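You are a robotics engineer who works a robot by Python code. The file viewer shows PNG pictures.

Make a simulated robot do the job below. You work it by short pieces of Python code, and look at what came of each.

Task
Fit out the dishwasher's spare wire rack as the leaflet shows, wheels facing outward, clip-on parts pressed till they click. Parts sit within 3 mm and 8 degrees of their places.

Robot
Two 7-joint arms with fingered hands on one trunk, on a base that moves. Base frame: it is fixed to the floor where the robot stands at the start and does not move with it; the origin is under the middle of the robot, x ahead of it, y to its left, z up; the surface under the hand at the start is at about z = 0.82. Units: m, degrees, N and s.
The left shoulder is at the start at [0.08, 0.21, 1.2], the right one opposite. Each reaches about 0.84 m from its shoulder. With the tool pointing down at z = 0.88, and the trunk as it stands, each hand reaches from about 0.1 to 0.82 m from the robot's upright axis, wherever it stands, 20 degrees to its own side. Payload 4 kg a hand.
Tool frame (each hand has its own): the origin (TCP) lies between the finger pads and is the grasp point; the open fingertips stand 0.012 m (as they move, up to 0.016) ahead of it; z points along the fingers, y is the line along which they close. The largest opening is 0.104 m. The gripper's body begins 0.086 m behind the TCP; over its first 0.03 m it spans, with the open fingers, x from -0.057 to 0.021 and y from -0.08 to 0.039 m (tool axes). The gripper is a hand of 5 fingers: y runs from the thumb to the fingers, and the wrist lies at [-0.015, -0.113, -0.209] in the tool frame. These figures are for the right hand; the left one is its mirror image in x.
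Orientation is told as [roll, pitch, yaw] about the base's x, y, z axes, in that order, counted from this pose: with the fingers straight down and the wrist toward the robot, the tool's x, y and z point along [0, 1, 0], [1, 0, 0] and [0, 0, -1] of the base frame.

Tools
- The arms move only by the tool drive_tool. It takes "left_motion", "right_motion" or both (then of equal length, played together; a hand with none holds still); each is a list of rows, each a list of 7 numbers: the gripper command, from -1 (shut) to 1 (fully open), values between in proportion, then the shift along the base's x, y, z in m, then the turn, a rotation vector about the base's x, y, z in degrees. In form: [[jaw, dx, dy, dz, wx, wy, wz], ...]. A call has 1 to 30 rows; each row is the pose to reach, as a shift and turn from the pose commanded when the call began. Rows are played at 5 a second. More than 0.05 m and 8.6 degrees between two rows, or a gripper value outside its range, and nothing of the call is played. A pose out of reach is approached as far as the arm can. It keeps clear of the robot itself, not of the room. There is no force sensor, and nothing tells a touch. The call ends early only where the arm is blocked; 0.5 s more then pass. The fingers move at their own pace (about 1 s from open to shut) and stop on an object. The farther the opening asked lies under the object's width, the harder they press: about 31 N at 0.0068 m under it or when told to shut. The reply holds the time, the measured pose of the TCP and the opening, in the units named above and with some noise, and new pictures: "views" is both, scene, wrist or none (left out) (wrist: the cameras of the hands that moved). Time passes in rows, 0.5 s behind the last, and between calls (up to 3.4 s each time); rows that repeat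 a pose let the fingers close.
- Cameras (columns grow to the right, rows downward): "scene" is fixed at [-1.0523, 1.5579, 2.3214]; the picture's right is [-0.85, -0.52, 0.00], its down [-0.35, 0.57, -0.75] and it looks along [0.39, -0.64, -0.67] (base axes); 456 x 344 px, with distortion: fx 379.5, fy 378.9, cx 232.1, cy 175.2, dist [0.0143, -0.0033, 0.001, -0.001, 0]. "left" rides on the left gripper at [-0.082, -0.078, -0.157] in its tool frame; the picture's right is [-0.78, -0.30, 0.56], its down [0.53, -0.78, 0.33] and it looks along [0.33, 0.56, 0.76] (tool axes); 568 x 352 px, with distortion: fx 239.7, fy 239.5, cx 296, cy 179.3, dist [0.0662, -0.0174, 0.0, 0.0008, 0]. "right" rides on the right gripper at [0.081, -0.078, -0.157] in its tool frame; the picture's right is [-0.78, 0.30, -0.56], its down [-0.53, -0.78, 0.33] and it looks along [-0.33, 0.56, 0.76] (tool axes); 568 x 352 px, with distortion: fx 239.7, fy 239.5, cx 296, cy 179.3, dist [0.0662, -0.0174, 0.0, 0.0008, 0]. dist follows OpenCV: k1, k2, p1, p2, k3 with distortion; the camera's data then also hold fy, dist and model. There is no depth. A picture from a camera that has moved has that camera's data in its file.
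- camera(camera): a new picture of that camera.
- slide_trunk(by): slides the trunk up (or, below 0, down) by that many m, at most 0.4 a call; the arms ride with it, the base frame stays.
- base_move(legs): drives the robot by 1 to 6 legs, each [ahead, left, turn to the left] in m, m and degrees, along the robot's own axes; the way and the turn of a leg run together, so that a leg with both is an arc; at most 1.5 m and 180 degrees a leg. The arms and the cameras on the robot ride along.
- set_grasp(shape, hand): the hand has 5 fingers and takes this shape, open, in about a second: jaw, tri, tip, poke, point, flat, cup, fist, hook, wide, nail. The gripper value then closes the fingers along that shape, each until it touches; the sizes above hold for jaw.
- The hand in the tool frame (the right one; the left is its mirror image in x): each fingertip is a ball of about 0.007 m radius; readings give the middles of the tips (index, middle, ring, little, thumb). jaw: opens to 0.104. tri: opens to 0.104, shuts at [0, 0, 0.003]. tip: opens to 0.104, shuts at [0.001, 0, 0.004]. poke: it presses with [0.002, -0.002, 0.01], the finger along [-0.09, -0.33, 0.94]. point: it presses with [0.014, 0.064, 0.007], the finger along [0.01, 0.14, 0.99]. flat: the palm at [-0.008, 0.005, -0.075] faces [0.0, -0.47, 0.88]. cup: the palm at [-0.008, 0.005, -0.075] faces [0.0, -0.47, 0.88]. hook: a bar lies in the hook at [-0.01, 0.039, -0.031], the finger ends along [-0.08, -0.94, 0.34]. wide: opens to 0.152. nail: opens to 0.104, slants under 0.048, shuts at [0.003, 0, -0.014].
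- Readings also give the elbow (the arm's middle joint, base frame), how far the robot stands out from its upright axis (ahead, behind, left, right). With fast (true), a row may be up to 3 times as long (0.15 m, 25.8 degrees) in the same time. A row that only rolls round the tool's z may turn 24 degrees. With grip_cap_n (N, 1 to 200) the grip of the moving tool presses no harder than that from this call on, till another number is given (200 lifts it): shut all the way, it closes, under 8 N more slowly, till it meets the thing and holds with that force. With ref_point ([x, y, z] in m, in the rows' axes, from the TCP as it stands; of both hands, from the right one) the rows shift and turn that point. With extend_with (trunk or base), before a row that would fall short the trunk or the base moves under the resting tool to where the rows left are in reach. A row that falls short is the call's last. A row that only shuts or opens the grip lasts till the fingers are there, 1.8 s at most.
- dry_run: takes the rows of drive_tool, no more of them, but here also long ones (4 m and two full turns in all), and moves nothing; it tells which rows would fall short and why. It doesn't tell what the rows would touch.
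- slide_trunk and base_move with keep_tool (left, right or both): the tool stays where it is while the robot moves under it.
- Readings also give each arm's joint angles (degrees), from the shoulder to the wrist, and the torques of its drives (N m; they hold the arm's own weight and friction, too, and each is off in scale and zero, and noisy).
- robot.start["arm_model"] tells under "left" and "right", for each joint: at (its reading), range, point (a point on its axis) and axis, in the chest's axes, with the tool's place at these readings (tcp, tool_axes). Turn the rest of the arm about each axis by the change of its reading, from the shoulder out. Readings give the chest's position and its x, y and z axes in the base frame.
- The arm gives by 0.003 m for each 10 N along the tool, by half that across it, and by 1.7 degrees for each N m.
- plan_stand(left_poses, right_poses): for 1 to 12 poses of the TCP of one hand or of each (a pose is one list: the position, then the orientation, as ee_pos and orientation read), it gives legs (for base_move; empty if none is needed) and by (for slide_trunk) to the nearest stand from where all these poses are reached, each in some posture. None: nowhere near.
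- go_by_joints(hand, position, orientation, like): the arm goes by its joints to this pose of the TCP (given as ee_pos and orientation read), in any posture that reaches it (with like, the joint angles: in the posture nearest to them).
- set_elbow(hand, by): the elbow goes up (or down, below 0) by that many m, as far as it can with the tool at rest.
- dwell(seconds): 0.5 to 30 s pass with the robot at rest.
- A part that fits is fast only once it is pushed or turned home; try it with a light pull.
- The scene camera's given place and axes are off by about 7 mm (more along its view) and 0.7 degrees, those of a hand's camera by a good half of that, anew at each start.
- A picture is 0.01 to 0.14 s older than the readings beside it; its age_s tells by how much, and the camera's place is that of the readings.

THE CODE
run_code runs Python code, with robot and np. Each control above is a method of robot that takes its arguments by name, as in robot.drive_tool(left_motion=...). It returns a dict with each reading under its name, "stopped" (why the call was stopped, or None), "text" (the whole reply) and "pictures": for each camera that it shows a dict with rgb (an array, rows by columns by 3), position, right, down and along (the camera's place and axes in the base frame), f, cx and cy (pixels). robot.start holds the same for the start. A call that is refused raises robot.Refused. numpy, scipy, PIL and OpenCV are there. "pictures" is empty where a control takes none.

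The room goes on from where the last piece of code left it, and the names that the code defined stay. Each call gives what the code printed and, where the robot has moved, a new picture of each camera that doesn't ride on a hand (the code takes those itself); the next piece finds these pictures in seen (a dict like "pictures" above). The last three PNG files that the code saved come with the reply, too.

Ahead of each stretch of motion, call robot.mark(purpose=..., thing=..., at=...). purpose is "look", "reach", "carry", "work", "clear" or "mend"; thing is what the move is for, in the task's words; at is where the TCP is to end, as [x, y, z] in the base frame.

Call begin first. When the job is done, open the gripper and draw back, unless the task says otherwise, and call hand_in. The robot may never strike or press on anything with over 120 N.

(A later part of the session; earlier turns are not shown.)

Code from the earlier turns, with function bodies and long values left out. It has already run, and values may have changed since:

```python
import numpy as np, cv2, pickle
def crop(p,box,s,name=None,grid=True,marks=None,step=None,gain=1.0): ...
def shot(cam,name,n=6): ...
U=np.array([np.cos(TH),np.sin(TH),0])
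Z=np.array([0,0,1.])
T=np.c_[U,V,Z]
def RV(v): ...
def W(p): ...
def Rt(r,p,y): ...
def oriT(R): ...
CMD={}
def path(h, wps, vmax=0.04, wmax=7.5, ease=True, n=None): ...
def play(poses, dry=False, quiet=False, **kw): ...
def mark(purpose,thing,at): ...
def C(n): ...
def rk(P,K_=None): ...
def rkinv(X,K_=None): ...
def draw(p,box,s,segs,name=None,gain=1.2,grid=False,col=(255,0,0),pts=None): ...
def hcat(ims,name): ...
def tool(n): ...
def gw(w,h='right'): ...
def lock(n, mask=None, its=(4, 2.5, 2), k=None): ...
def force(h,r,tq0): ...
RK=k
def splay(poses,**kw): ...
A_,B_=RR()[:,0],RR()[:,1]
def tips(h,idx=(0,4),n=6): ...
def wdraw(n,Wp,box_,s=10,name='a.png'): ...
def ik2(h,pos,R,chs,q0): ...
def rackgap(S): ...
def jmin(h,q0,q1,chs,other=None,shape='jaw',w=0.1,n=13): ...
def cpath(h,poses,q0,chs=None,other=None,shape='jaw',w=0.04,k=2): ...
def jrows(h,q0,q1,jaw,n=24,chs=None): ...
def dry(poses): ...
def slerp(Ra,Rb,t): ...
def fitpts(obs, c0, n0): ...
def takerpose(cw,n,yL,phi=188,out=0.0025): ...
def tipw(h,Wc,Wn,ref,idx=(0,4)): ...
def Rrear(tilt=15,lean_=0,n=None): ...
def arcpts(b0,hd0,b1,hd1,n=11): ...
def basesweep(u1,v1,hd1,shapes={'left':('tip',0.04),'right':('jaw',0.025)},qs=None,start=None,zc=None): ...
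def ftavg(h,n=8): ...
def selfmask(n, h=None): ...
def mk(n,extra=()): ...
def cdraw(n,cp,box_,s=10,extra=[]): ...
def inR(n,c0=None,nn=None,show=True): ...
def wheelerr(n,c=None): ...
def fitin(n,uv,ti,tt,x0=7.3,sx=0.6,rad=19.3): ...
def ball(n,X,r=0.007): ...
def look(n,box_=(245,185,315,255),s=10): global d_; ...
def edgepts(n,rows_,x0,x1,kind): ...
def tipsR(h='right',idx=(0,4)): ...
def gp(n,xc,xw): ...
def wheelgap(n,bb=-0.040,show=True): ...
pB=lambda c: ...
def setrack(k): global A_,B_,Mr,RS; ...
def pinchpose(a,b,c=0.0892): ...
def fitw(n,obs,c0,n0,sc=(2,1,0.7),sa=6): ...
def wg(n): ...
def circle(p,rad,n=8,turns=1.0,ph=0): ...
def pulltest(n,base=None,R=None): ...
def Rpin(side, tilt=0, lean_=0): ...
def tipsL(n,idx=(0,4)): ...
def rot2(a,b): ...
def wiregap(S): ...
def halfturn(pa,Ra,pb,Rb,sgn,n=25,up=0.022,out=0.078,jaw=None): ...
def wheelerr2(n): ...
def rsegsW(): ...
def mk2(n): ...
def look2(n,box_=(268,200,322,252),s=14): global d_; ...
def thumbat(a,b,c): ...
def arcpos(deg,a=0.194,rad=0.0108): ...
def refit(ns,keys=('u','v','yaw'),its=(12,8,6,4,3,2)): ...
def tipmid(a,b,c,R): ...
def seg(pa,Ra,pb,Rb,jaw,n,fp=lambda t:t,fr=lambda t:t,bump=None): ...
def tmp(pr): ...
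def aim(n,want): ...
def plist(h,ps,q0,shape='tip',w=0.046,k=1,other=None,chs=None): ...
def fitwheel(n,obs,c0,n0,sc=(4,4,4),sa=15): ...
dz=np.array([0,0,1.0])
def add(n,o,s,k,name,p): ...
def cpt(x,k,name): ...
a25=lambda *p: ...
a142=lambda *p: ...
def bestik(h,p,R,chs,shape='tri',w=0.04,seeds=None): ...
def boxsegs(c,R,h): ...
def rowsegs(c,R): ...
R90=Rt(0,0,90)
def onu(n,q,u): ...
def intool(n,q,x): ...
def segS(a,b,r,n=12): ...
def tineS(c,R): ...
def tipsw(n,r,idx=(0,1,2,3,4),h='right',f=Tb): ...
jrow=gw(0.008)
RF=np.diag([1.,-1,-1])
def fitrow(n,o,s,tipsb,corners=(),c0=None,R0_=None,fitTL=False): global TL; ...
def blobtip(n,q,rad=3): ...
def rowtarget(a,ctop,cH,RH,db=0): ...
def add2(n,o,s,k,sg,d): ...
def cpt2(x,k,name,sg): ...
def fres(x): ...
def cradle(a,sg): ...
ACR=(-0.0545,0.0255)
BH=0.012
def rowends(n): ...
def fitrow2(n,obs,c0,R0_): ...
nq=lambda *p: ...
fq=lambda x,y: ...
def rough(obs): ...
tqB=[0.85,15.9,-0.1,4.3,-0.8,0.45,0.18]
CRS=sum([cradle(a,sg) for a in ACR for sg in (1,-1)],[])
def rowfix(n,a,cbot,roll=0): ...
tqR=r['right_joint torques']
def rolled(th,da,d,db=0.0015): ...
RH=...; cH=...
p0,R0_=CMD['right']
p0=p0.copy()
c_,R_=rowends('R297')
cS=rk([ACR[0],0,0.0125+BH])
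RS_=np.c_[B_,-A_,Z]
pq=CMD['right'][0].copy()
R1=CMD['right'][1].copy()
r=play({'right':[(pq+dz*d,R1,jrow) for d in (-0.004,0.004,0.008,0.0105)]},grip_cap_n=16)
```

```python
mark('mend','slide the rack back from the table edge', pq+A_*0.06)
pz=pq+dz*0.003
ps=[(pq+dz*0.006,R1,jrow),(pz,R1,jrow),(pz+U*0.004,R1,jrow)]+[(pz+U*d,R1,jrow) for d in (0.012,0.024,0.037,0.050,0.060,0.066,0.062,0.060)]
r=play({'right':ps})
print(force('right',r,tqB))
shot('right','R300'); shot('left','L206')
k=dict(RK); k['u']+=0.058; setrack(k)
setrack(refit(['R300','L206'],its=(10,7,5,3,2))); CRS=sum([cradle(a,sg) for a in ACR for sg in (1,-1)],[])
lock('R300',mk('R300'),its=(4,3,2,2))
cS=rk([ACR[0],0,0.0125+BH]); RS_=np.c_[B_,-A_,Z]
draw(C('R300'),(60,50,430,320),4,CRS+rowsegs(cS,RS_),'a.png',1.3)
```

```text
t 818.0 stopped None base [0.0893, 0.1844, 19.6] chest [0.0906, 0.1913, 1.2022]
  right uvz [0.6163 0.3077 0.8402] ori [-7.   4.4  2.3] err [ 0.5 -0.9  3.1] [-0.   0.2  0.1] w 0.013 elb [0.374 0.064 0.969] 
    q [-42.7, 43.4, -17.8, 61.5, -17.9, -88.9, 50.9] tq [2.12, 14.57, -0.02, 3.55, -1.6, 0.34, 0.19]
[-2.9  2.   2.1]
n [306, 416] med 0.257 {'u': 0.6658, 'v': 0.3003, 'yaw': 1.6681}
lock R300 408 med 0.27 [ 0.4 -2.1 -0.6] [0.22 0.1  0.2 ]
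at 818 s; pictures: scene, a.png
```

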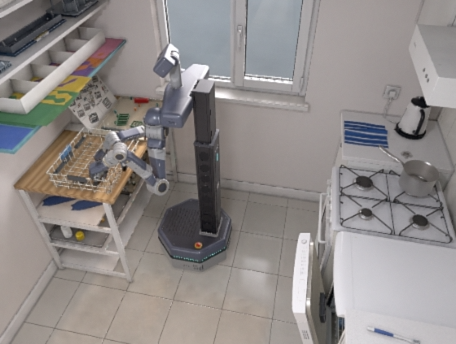

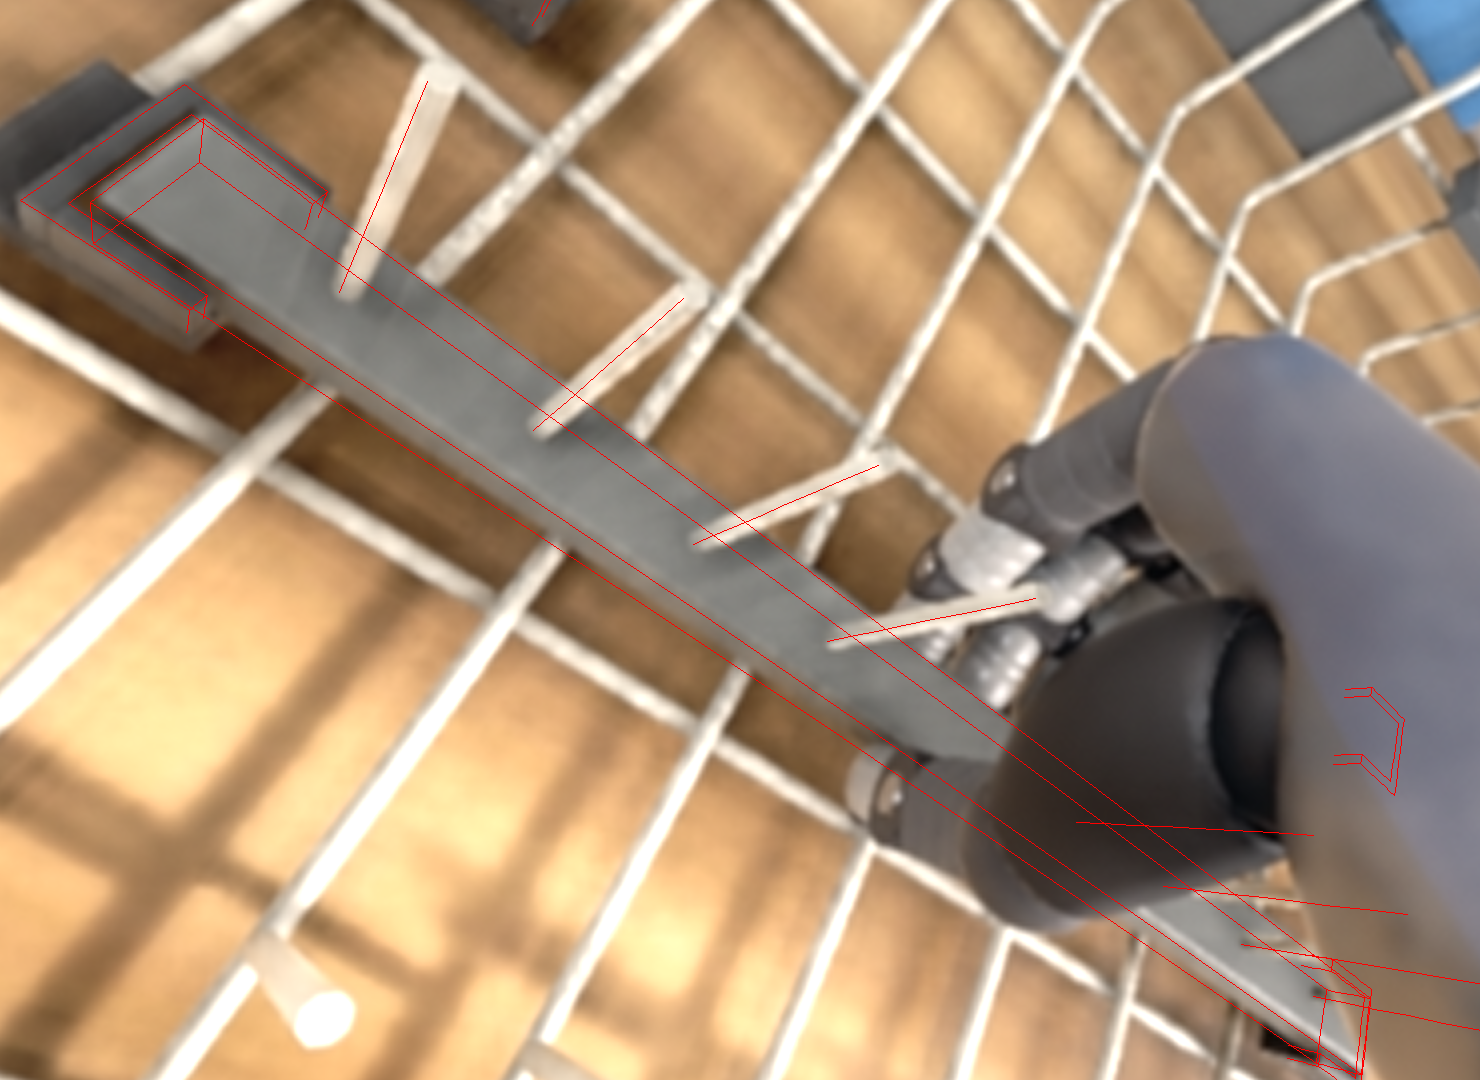

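```python
p0,R0_=CMD['right']; p0=p0.copy(); j36=gw(0.036)
mark('clear','first tine row', p0+dz*0.11)
r=play({'right':[(p0-U*0.002+dz*0.002,R0_,gw(0.024)),(p0-U*0.002+dz*0.003,R0_,j36),(p0-U*0.002+dz*0.003,R0_,j36)]},quiet=True)
pB=W([0.677,-0.066,0.835])
ps=path('right',[(p0-U*0.002+dz*0.075,Rt(-2,2,2),j36),(W([0.635,0.27,0.962]),Rt(0,0,8),j36),(W([0.675,0.11,0.968]),Rt(0,0,42),j36),(W([0.68,-0.03,0.945]),Rt(0,0,74),j36),(pB+dz*0.07,Rt(0,0,89),j36),(pB+dz*0.022,R90,j36)],0.04)
q=plist('right',ps,r['right_joint angles'],shape='jaw',w=0.036,k=3)
mark('reach','second tine row', pB)
r=splay({'right':ps}); tqR=r['right_joint torques']
shot('right','R301'); lock('R301',mk('R301'),its=(4,3,2,2)); tipsw('R301',r)
cB=W([0.678,-0.066,0.8365])
draw(C('R301'),(60,50,430,320),4,rowsegs(cB,T),'a.png',1.2)
```

```text
0 [-52.  10.  39.] room 0.251 tab 0.026 rackH -0.018 wireH 72.800 rackA 0.038  e 0.000 [-42.  43. -17.  65. -18. -91.  50.]
3 [-33. -28. 139.] room 0.196 tab 0.124 rackH 0.014 wireH 106.200 rackA 0.043  e 0.001 [-35.  45. -15.  82. -13. -98.  37.]
6 [ -10. -130.  145.] room 0.156 tab 0.105 rackH 0.020 wireH 133.300 rackA 0.049  e 0.002 [-18.  39. -10.  94.   7. -96.   2.]
9 [   4. -229.  141.] room 0.114 tab 0.102 rackH 0.016 wireH 120.900 rackA 0.090  e 0.002 [  -3.   40.   -3.   91.   28. -101.  -32.]
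12 [   5. -325.  126.] room 0.088 tab 0.112 rackH 0.063 wireH 116.700 rackA 0.131  e 0.002 [  11.   45.   -0.   78.   40. -111.  -64.]
15 [   1. -367.   56.] room 0.128 tab 0.045 rackH 0.091 wireH 112.900 rackA 0.152  e 0.002 [  17.   45.   -4.   62.   42. -111.  -89.]
16 [   1. -367.   37.] room 0.146 tab 0.026 rackH 0.091 wireH 99.800 rackA 0.152  e 0.000 [  17.   44.   -4.   60.   41. -109.  -91.]
t 823.6 stopped None base [0.0891, 0.1844, 19.6] chest [0.0932, 0.1887, 1.2022]
  right uvz [ 0.6793 -0.0653  0.8603] ori [ 0.3 -0.1 90.2] err [2.3 0.7 3.3] [0.1 0.3 0.2] w 0.0358 elb [ 0.412 -0.123  0.973] 
    q [18.1, 44.4, -6.9, 60.8, 43.5, -109.0, -90.1] tq [0.87, 14.91, 0.19, 3.65, 0.81, -0.24, 0.21]
lock R301 360 med 0.14 [ 0.2 -0.3 -0.7] [ 0.07  0.03 -0.05]
[[673.6, -40.5, 853.8], [689.7, -40.7, 854.5], [707.3, -40.9, 858.9], [721.7, -37.7, 870.3], [680.1, -91.8, 855.9]]
at 824 s; pictures: scene, a.png
```

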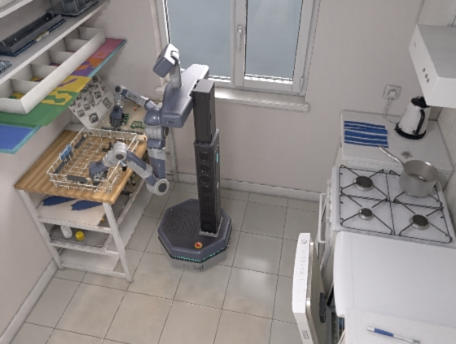

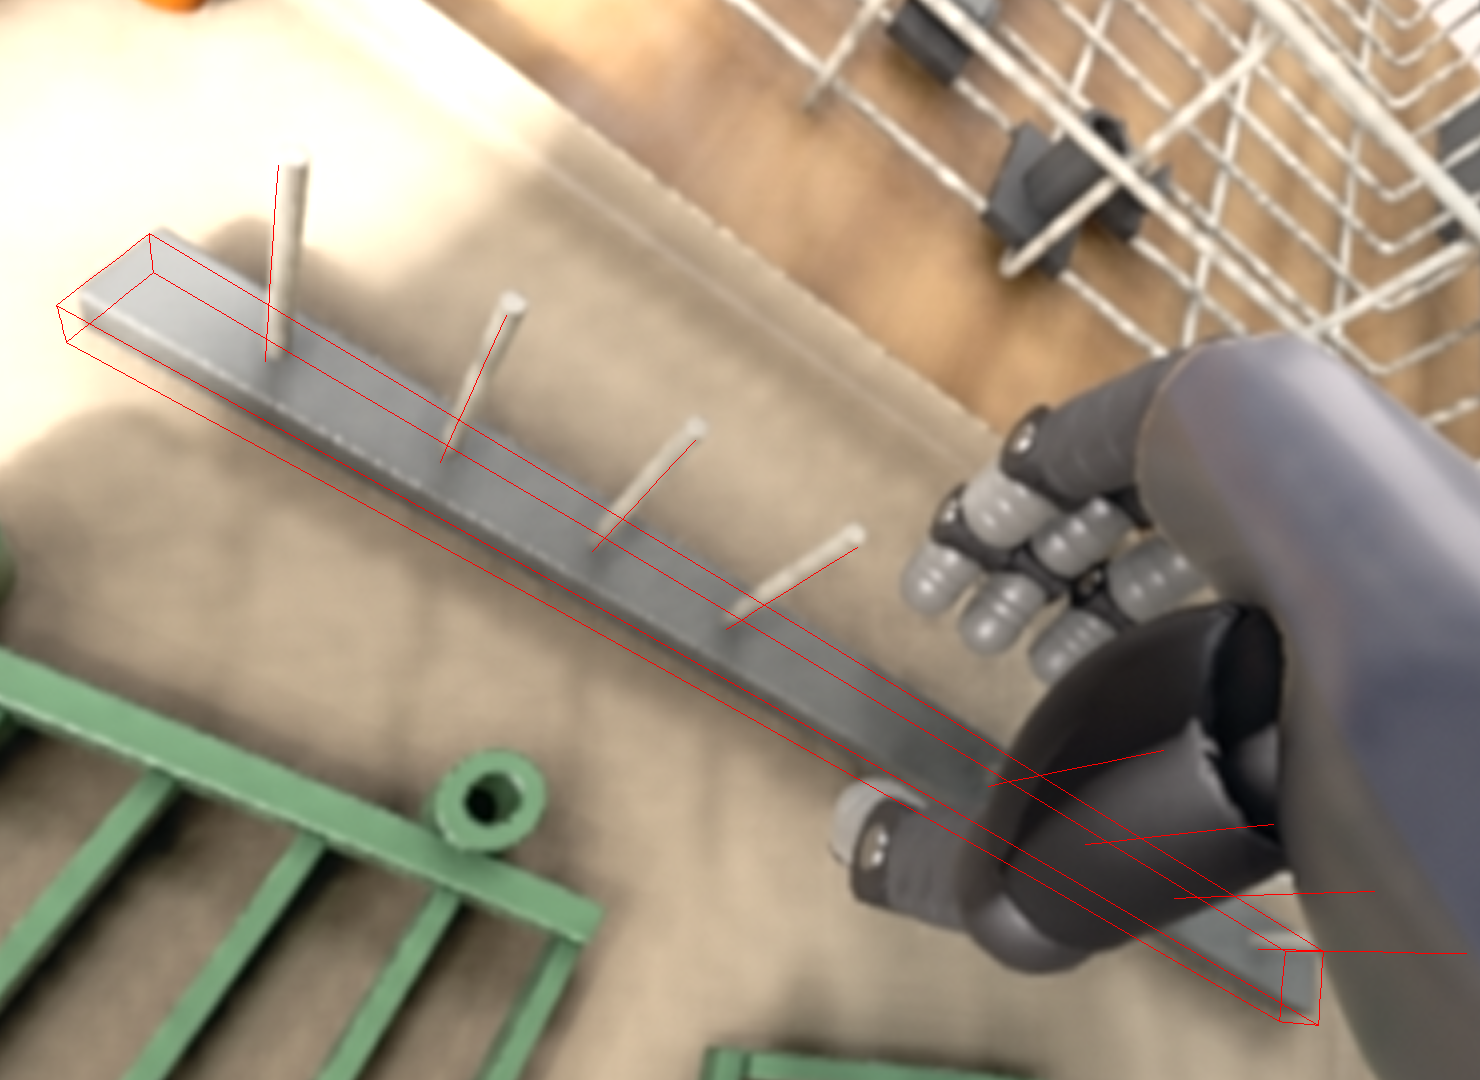

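```python
p0=CMD['right'][0].copy(); p1=W([0.6755,-0.064,0.8315])
ps=[(p0+(p1-p0)*t,R90,j) for t,j in ((0.4,j36),(0.8,gw(0.033)),(1,gw(0.03)))]+[(p1,R90,gw(0.024)),(p1+dz*0.0005,R90,jrow),(p1+dz*0.0005,R90,jrow),(p1+dz*0.0005,R90,jrow)]
r=play({'right':ps},grip_cap_n=12)
print(force('right',r,tqR))
shot('right','R302'); lock('R302',mk('R302'),its=(4,3,2,2)); tipsw('R302',r)
crop(C('R302'),(60,50,430,320),4,'a.png',gain=1.2,grid=False)
```

```text
t 825.7 stopped None base [0.0891, 0.1844, 19.6] chest [0.0928, 0.1889, 1.2022]
  right uvz [ 0.6799 -0.0642  0.8354] ori [ 0.1 -0.2 90.2] err [ 4.4 -0.2  3.4] [0.2 0.1 0.2] w 0.0214 elb [ 0.41  -0.122  0.966] 
    q [18.1, 42.7, -7.2, 58.5, 43.0, -105.9, -92.6] tq [1.06, 12.81, -0.23, 3.15, 0.05, -0.25, 0.16]
[0.4 1.1 4.1]
lock R302 350 med 0.16 [ 0.5 -0.1  0. ] [-0.04 -0.01 -0.07]
[[673.2, -47.3, 832.0], [691.1, -47.4, 831.4], [707.1, -47.2, 834.6], [720.9, -48.9, 845.8], [679.1, -76.9, 834.4]]
at 826 s; pictures: scene, a.png
```

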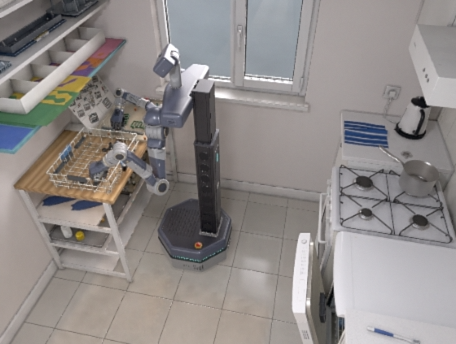

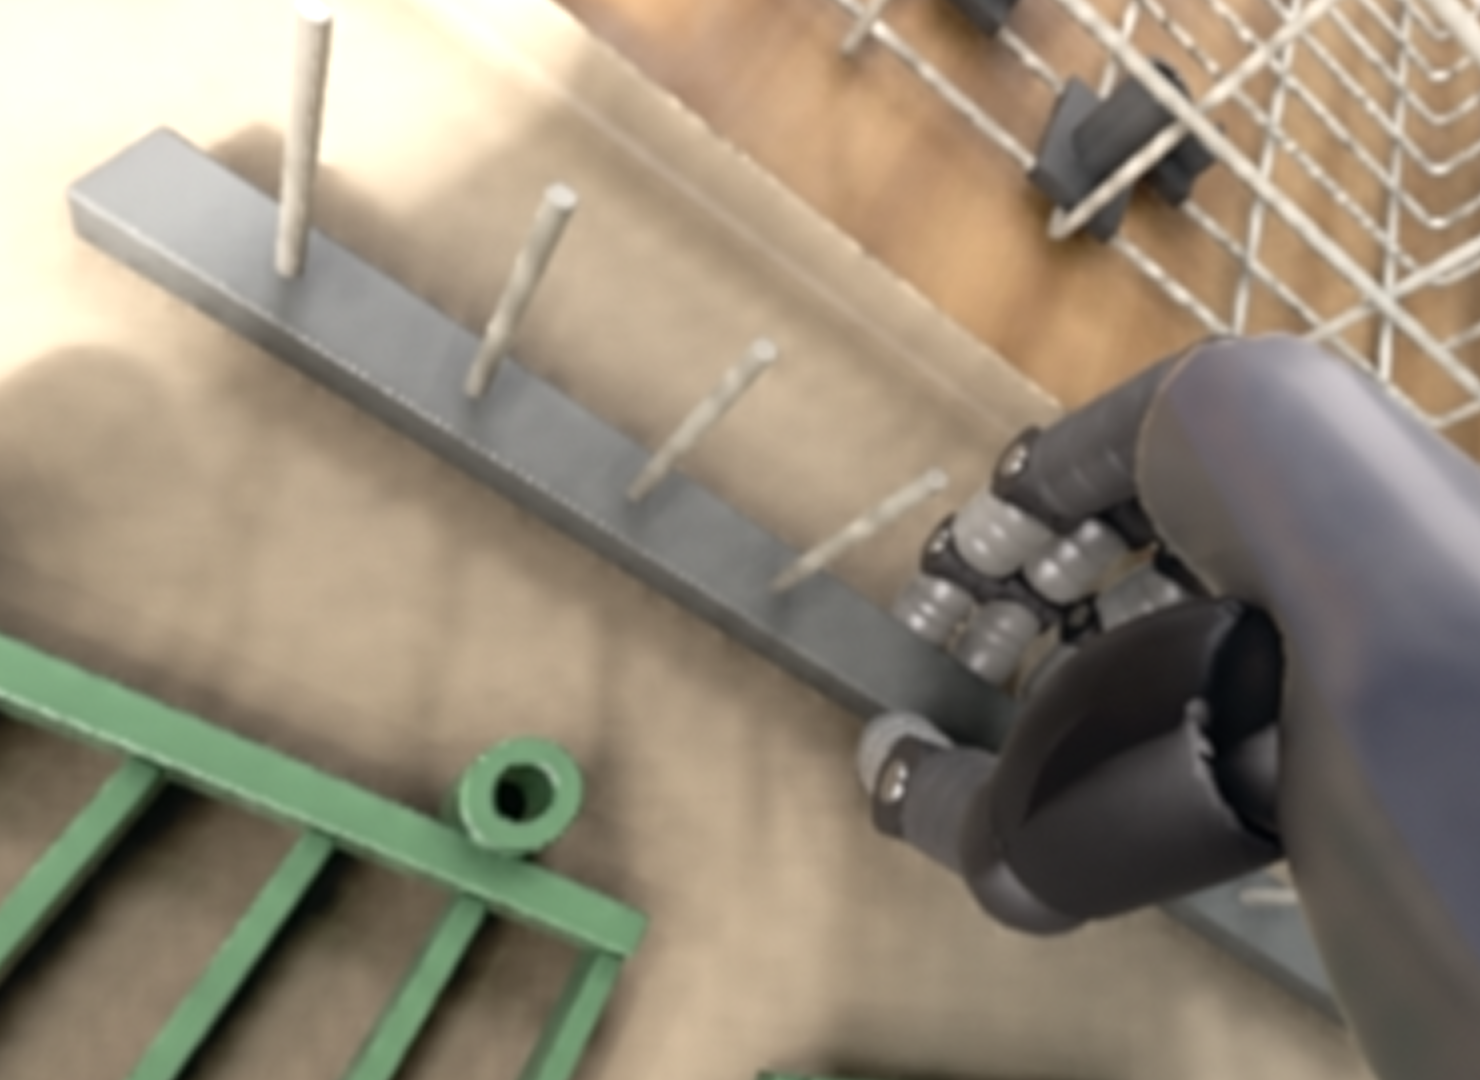

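```python
cH,RH=np.array([0.0015,0,-0.0005]),RV(np.array([1.5,0,1.5]))@RF
Rw=RV(B_*-9)@np.c_[B_,-A_,Z]; RT_=Rw@RH.T; pT=rk([ACR[1]+0.002,0,0.036])+Rw[:,2]*BH-RT_@cH-W([0.003,-0.001,0.001])
p0=CMD['right'][0].copy()
ps=[(p0+dz*0.006,R90,jrow),(p0+dz*0.02,R90,jrow)]
keep=CMD['right']; CMD['right']=(ps[-1][0],R90)
ps+=path('right',[(p0+dz*0.07,Rt(0,0,89),jrow),(W([0.68,-0.04,0.947]),Rt(0,0,75),jrow),(W([0.686,0.02,0.970]),Rt(0,0,58),jrow),(W([0.692,0.17,0.974]),slerp(Rt(0,0,58),RT_,0.65),jrow),(pT+dz*0.095-B_*0.02,RT_,jrow),(pT+dz*0.07,RT_,jrow),(pT,RT_,jrow)],0.036)
CMD['right']=keep
q=plist('right',ps,r['right_joint angles'],shape='jaw',w=0.016,k=4); print(len(ps))
mark('carry','second tine row', pT-dz*0.022)
r=splay({'right':ps}); tqR=r['right_joint torques']
shot('right','R303'); lock('R303',mk('R303'),its=(4,3,2,2)); c_,R_=rowends('R303')
draw(C('R303'),(60,50,430,320),4,CRS+rowsegs(c_,R_),'a.png',1.3)
```

```text
0 [  -1. -364.   18.] room 0.164 tab 0.007 rackH 0.099 wireH 87.100 rackA 0.159  e 0.000 [  18.   42.   -7.   60.   43. -106.  -92.]
4 [   2. -352.  106.] room 0.092 tab 0.095 rackH 0.089 wireH 119.900 rackA 0.152  e 0.001 [  15.   46.   -4.   71.   44. -113.  -74.]
8 [  14. -259.  150.] room 0.101 tab 0.105 rackH 0.031 wireH 121.800 rackA 0.107  e 0.002 [   2.   42.   -3.   89.   31. -103.  -37.]
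12 [  22. -140.  153.] room 0.152 tab 0.104 rackH 0.028 wireH 126.400 rackA 0.051  e 0.003 [-17.  38. -10.  94.   3. -88.   4.]
16 [ 23. -11. 129.] room 0.193 tab 0.118 rackH 0.003 wireH 124.300 rackA 0.040  e 0.003 [-36.  46. -17.  72. -22. -84.  45.]
19 [23. -0. 46.] room 0.246 tab 0.035 rackH -0.018 wireH 77.100 rackA 0.020  e 0.001 [-37.  41. -19.  64. -25. -73.  53.]
20
t 830.6 stopped None base [0.0891, 0.1844, 19.6] chest [0.0913, 0.1911, 1.202]
  right uvz [0.6917 0.3012 0.8685] ori [ -0.3 -10.5   3.4] err [3.2 0.6 1.7] [-0.  -0.   0.2] w 0.0206 elb [0.378 0.043 0.961] 
    q [-36.7, 40.8, -18.1, 65.2, -24.5, -73.3, 51.2] tq [0.44, 15.72, -0.24, 4.65, -1.04, 0.37, 0.19]
lock R303 319 med 0.23 [ 0.5 -1.1 -1. ] [ 0.04 -0.11  0.21]
bottom ends [array([ 27.1, 149.4,  36.3]), array([  29.9, -148.6,   36.1])] roll -9.2
at 831 s; pictures: scene, a.png
```

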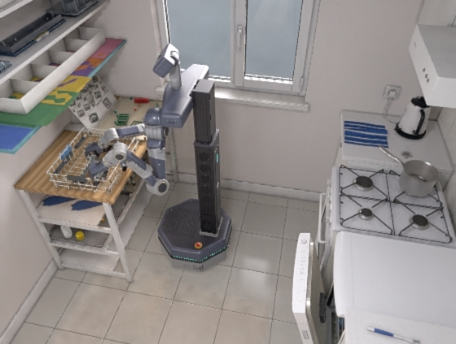

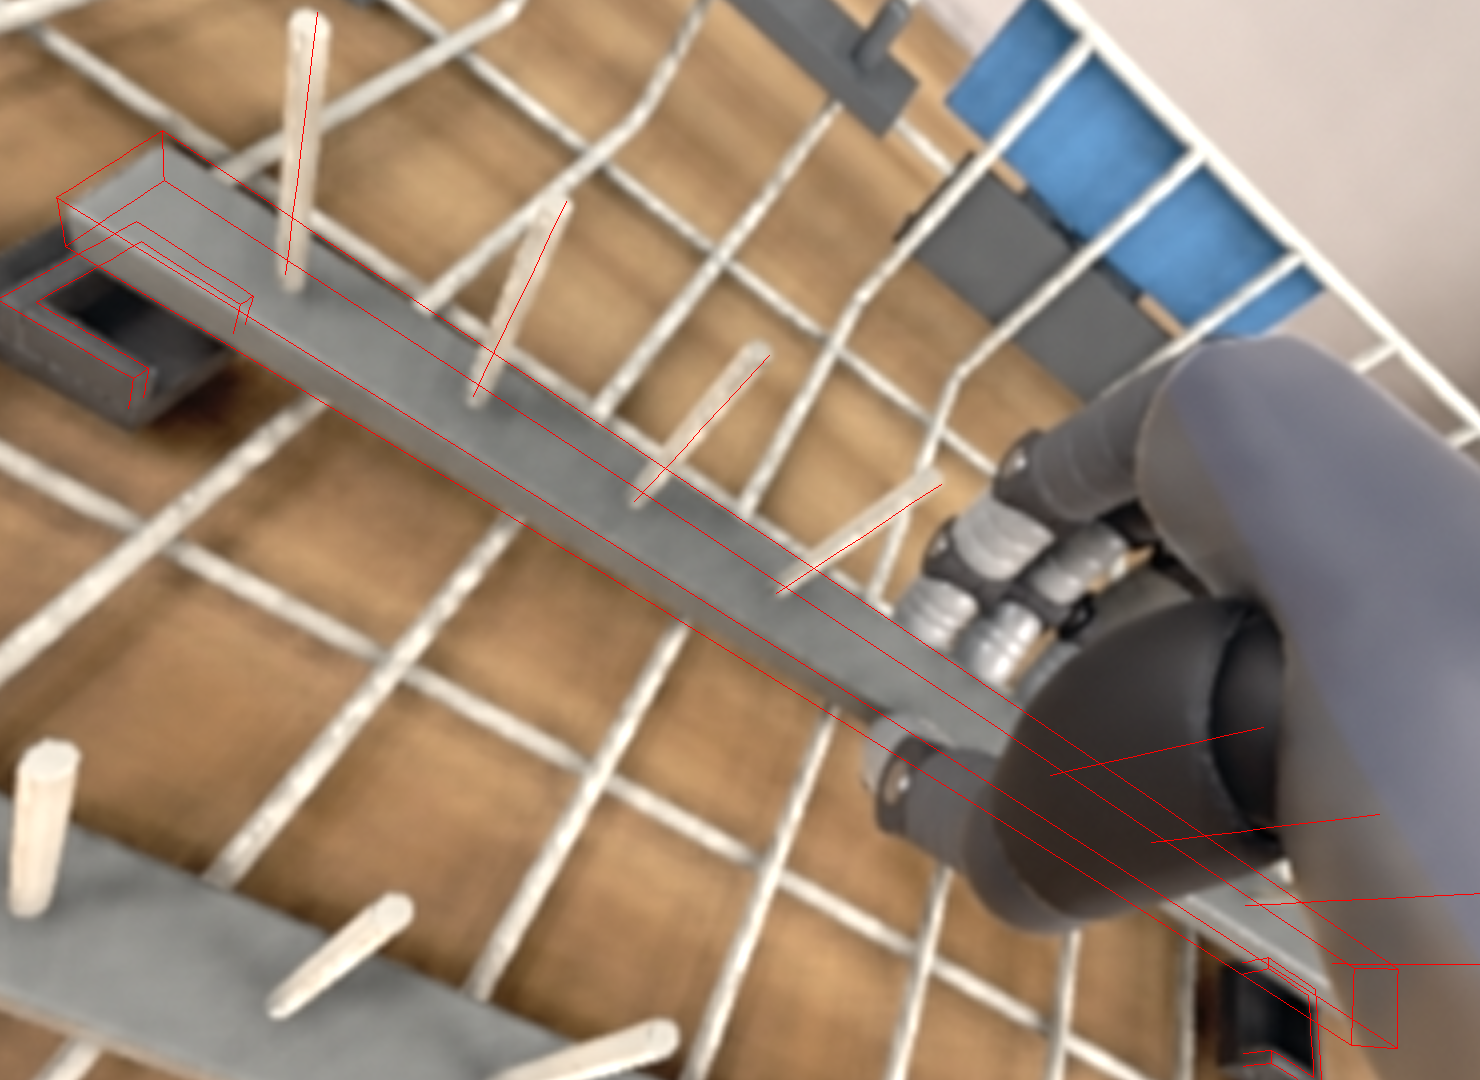

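```python
cH,RH=fitrow('R303',(60,50),4,[(0.125,(310,24),(291,284)),(0.095,(556,208),(478,402)),(0.065,(759,353),(640,502)),(0.035,(930,478),(783,591))],[((0.149,-0.009,0),(165,143)),((0.149,0.009,0),(68,208))],c0=cH,R0_=RH)
c_,R_=rowends('R303')
p0,R0_=CMD['right']; p0=p0.copy()
p1,R1=rowfix('R303',ACR[1]+0.0015,0.027,-9); print((rkinv(p1)-rkinv(p0))*1000,oriT(R1))
pm=p1.copy(); pm[2]=(p0[2]+p1[2])/2
r=play({'right':[(pm,R1,jrow),(p1,R1,jrow)]})
print(force('right',r,tqR)); tqR=r['right_joint torques']
shot('right','R304'); lock('R304',mk('R304'),its=(4,3,2,2)); c_,R_=rowends('R304')
draw(C('R304'),(50,45,430,330),4,CRS+rowsegs(c_,R_),'a.png',1.3)
```

```text
c [1.3 1.5 0.2] rot [ 1.03 -1.24  1.29] dTL 0.0 rms 0.94 sd [0.13 0.46 0.42 0.28 0.17 0.19 2.  ]
bottom ends [array([ 28.8, 149. ,  32.7]), array([  31.5, -148.9,   39. ])] roll -9.7
[-3.0456709  -0.27097709 -8.8226508 ] [ 1.  -9.8  2.5]
t 831.5 stopped None base [0.0891, 0.1844, 19.6] chest [0.0913, 0.1911, 1.202]
  right uvz [0.6896 0.2994 0.8603] ori [ 0.9 -9.7  2.6] err [ 4.1 -0.9  2.3] [-0.1  0.1  0.1] w 0.0206 elb [0.37  0.037 0.959] 
    q [-36.7, 39.6, -17.8, 65.6, -24.4, -72.8, 52.6] tq [0.71, 15.78, -0.36, 4.18, -1.04, 0.42, 0.19]
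[-1.1 -0.4  1. ]
lock R304 336 med 0.25 [ 0.8 -2.  -1.2] [ 0.06 -0.12  0.26]
bottom ends [array([ 27.2, 147.5,  27.5]), array([  25.8, -150.5,   27.6])] roll -9.0
at 831 s; pictures: scene, a.png
```

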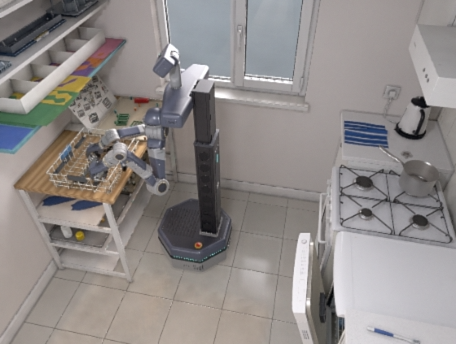

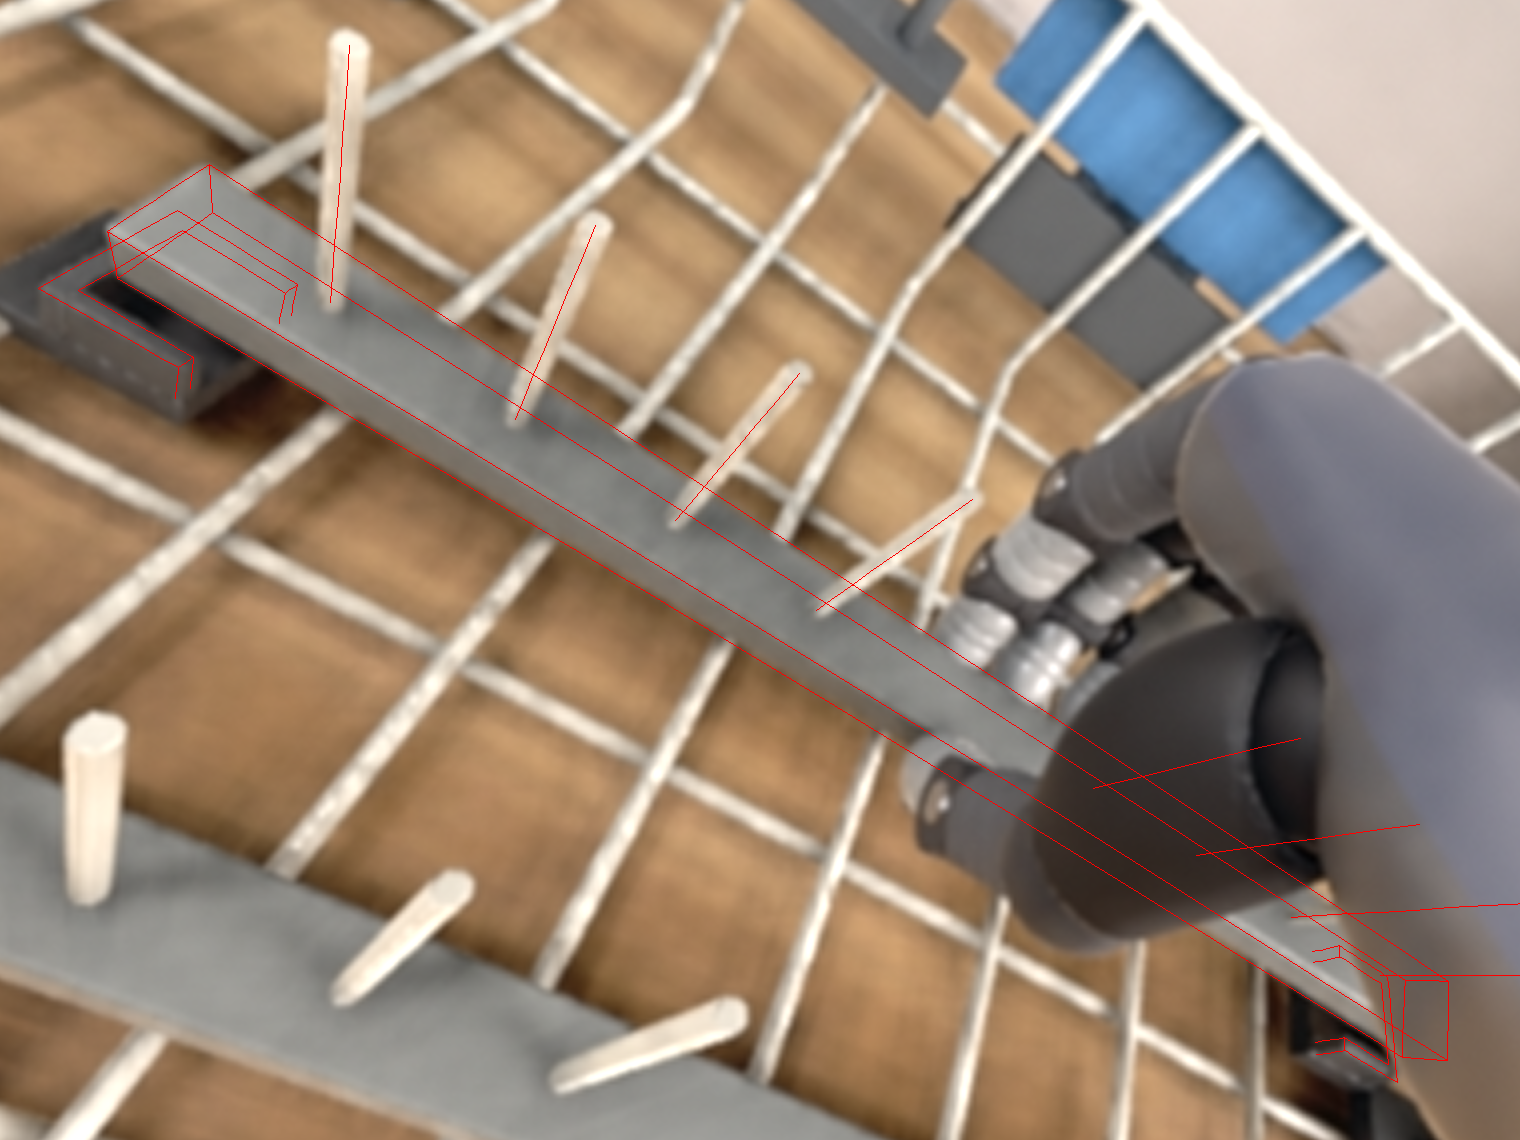

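```python
p0,R0_=CMD['right']; p0=p0.copy(); tp,tR=tool('R304')
piv=p0+(c_+R_@[0,0.009,-BH]-tp); piv=piv-B_*((piv-p0)@B_)
Ry=RV(Z*0.25)
def rolled(th,da,d,db=0.0011):
    Q=RV(B_*th); return (piv+Q@(p0-piv)+A_*da+B_*db-dz*d,Q@Ry@R0_,jrow)
r=play({'right':[rolled(0,0.0005,0.004),rolled(0,0.0005,0.007),rolled(1,-0.0015,0.0078),rolled(3,-0.003,0.0085),rolled(6,-0.003,0.0105),rolled(8,-0.0025,0.0135)]})
print(force('right',r,tqR))
shot('right','R305'); lock('R305',mk('R305'),its=(4,3,2,2)); c_,R_=rowends('R305')
cS=rk([ACR[1],0,0.0125+BH])
draw(C('R305'),(50,45,430,330),4,CRS+rowsegs(c_,R_),'a.png',1.3)
```

```text
t 833.0 stopped None base [0.0892, 0.1844, 19.6] chest [0.0921, 0.1896, 1.2017]
  right uvz [0.6879 0.3006 0.8473] ori [ 1.  -1.9  3.1] err [ 3.1 -0.7  3.7] [-0.1 -0.1  0.4] w 0.0167 elb [0.387 0.048 0.97 ] 
    q [-36.7, 43.3, -15.0, 60.2, -17.5, -74.7, 48.3] tq [0.14, 14.81, -0.69, 4.32, -0.16, -0.02, 0.13]
[ 4.  -0.  -0.2]
lock R305 357 med 0.28 [ 1.  -2.3 -0.9] [ 0.14 -0.07  0.31]
bottom ends [array([ 23.6, 149.1,  14. ]), array([  25.7, -148.9,   14.1])] roll -1.0
at 833 s; pictures: scene, a.png
```

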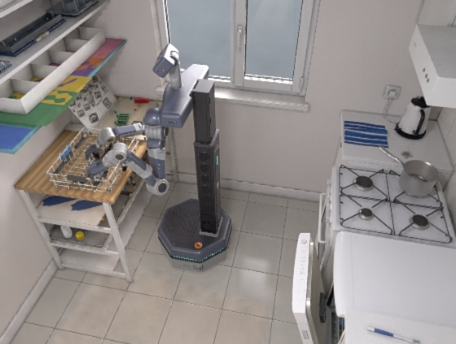

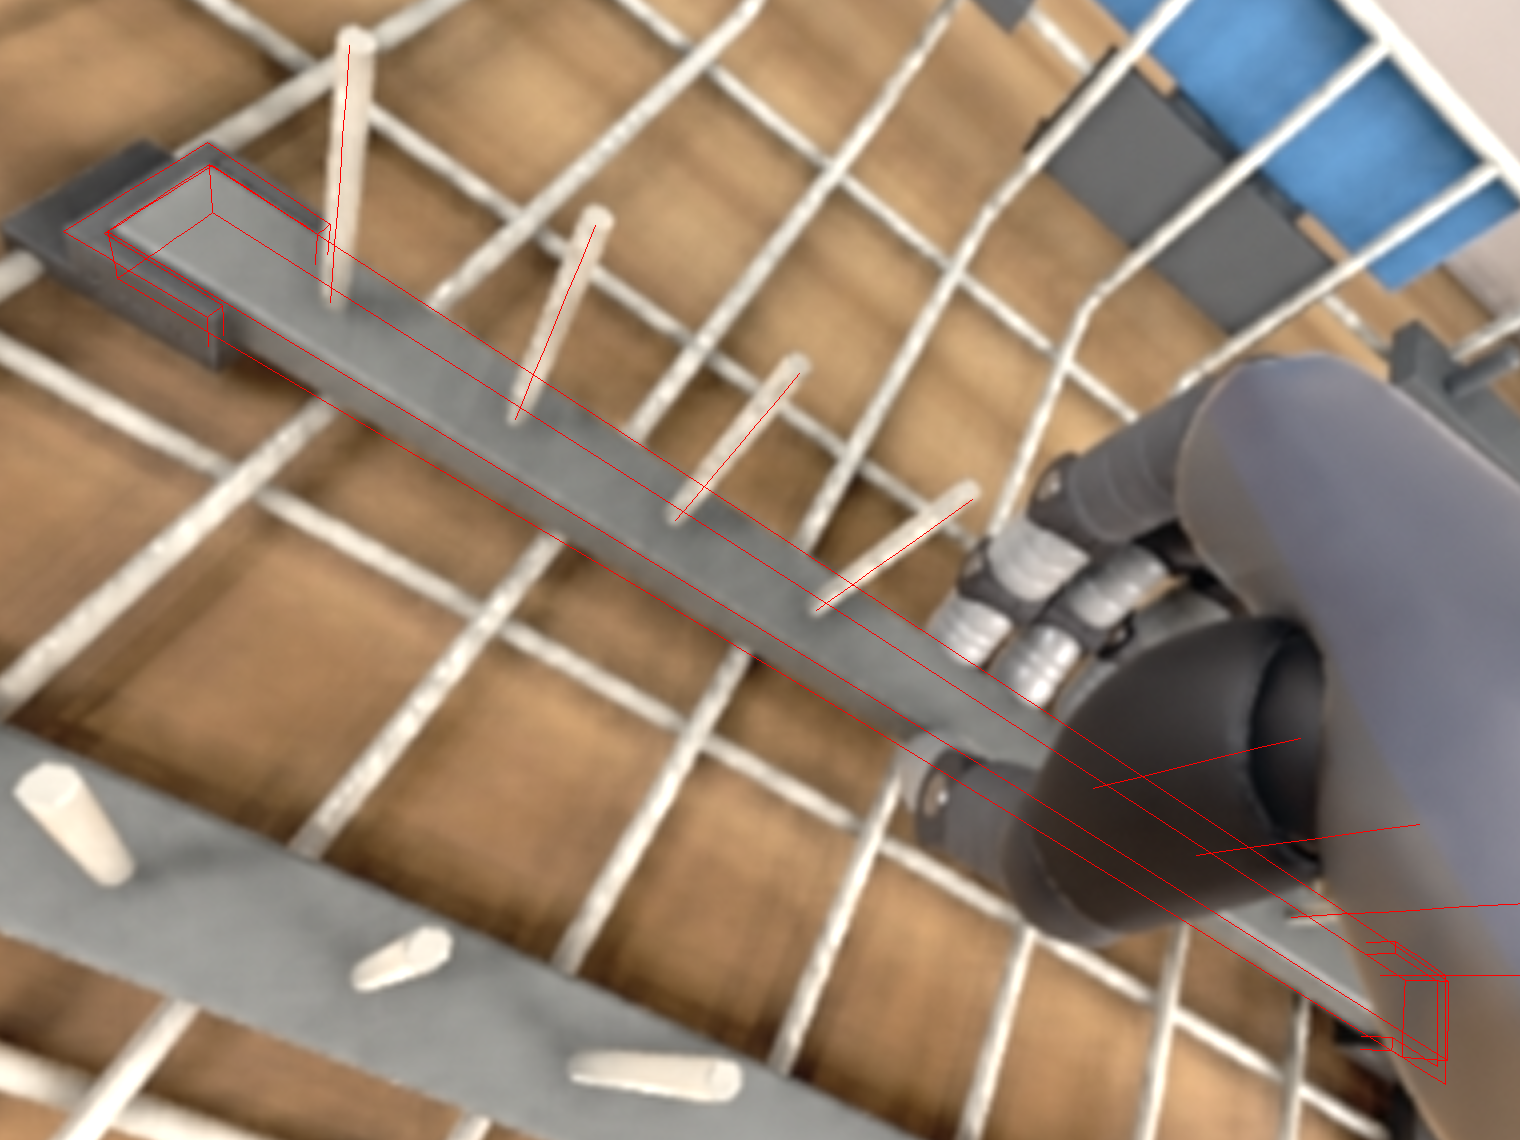

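```python
mark('work','press second tine row into the rear cradles', rk([ACR[1],0,0.024]))
p0,R1=CMD['right']; pq=p0+A_*0.0015; R1=RV(B_*1)@R1
r=play({'right':[(pq-dz*d,R1,jrow) for d in (0.003,0.009,0.015,0.019)]},grip_cap_n=28)
print(force('right',r,tqR))
shot('right','R306'); lock('R306',mk('R306'),its=(4,3,2,2)); tipsw('R306',r,f=rkinv)
mark('work','light pull on second tine row', rk([ACR[1],0,0.028]))
r=play({'right':[(pq+dz*d,R1,jrow) for d in (-0.009,-0.002,0.0015,0.003)]},grip_cap_n=16)
print(force('right',r,tqR))
shot('right','R307'); lock('R307',mk('R307'),its=(4,3,2,2)); tipsw('R307',r,f=rkinv)
hcat([draw(C(n),(45,45,185,165),6,CRS+rowsegs(cS,RS_),None,1.6) for n in ('R306','R307')],'a.png')
```

```text
t 834.2 stopped None base [0.089, 0.1842, 19.6] chest [0.0883, 0.1877, 1.2014]
  right uvz [0.6893 0.3018 0.8438] ori [ 1.8 -2.   3.4] err [ 3.   0.5 19.2] [ 0.7 -1.1  0.7] w 0.0153 elb [0.388 0.049 0.971] 
    q [-36.6, 43.7, -14.7, 58.3, -16.9, -72.8, 48.4] tq [0.08, 2.0, -1.15, -2.01, 1.32, -0.52, 0.23]
[-0.8 -4.8 22.2]
lock R306 357 med 0.29 [ 1.5 -2.  -1.1] [0.16 0.   0.24]
[[38.1, 4.8, 20.8], [38.4, -10.7, 19.8], [38.5, -27.5, 22.2], [36.3, -43.7, 33.7], [12.8, -0.6, 20.3]]
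t 835.5 stopped None base [0.0892, 0.1845, 19.6] chest [0.0925, 0.1902, 1.2021]
  right uvz [0.6886 0.3004 0.8487] ori [ 1.4 -0.9  3.2] err [ 2.3 -1.   2.1] [ 0.3 -0.   0.5] w 0.014 elb [0.388 0.054 0.971] 
    q [-36.6, 44.1, -14.5, 59.6, -16.4, -75.1, 47.5] tq [0.28, 15.43, -0.86, 4.72, -0.4, 0.04, 0.11]
[ 3.8  0.4 -1.4]
lock R307 358 med 0.28 [ 0.9 -1.8 -0.2] [ 0.09 -0.02  0.27]
[[38.4, 6.0, 25.1], [39.1, -11.9, 24.3], [40.4, -28.5, 27.1], [36.1, -44.3, 39.0], [12.2, 0.5, 26.3]]
at 835 s; pictures: scene, a.png
```

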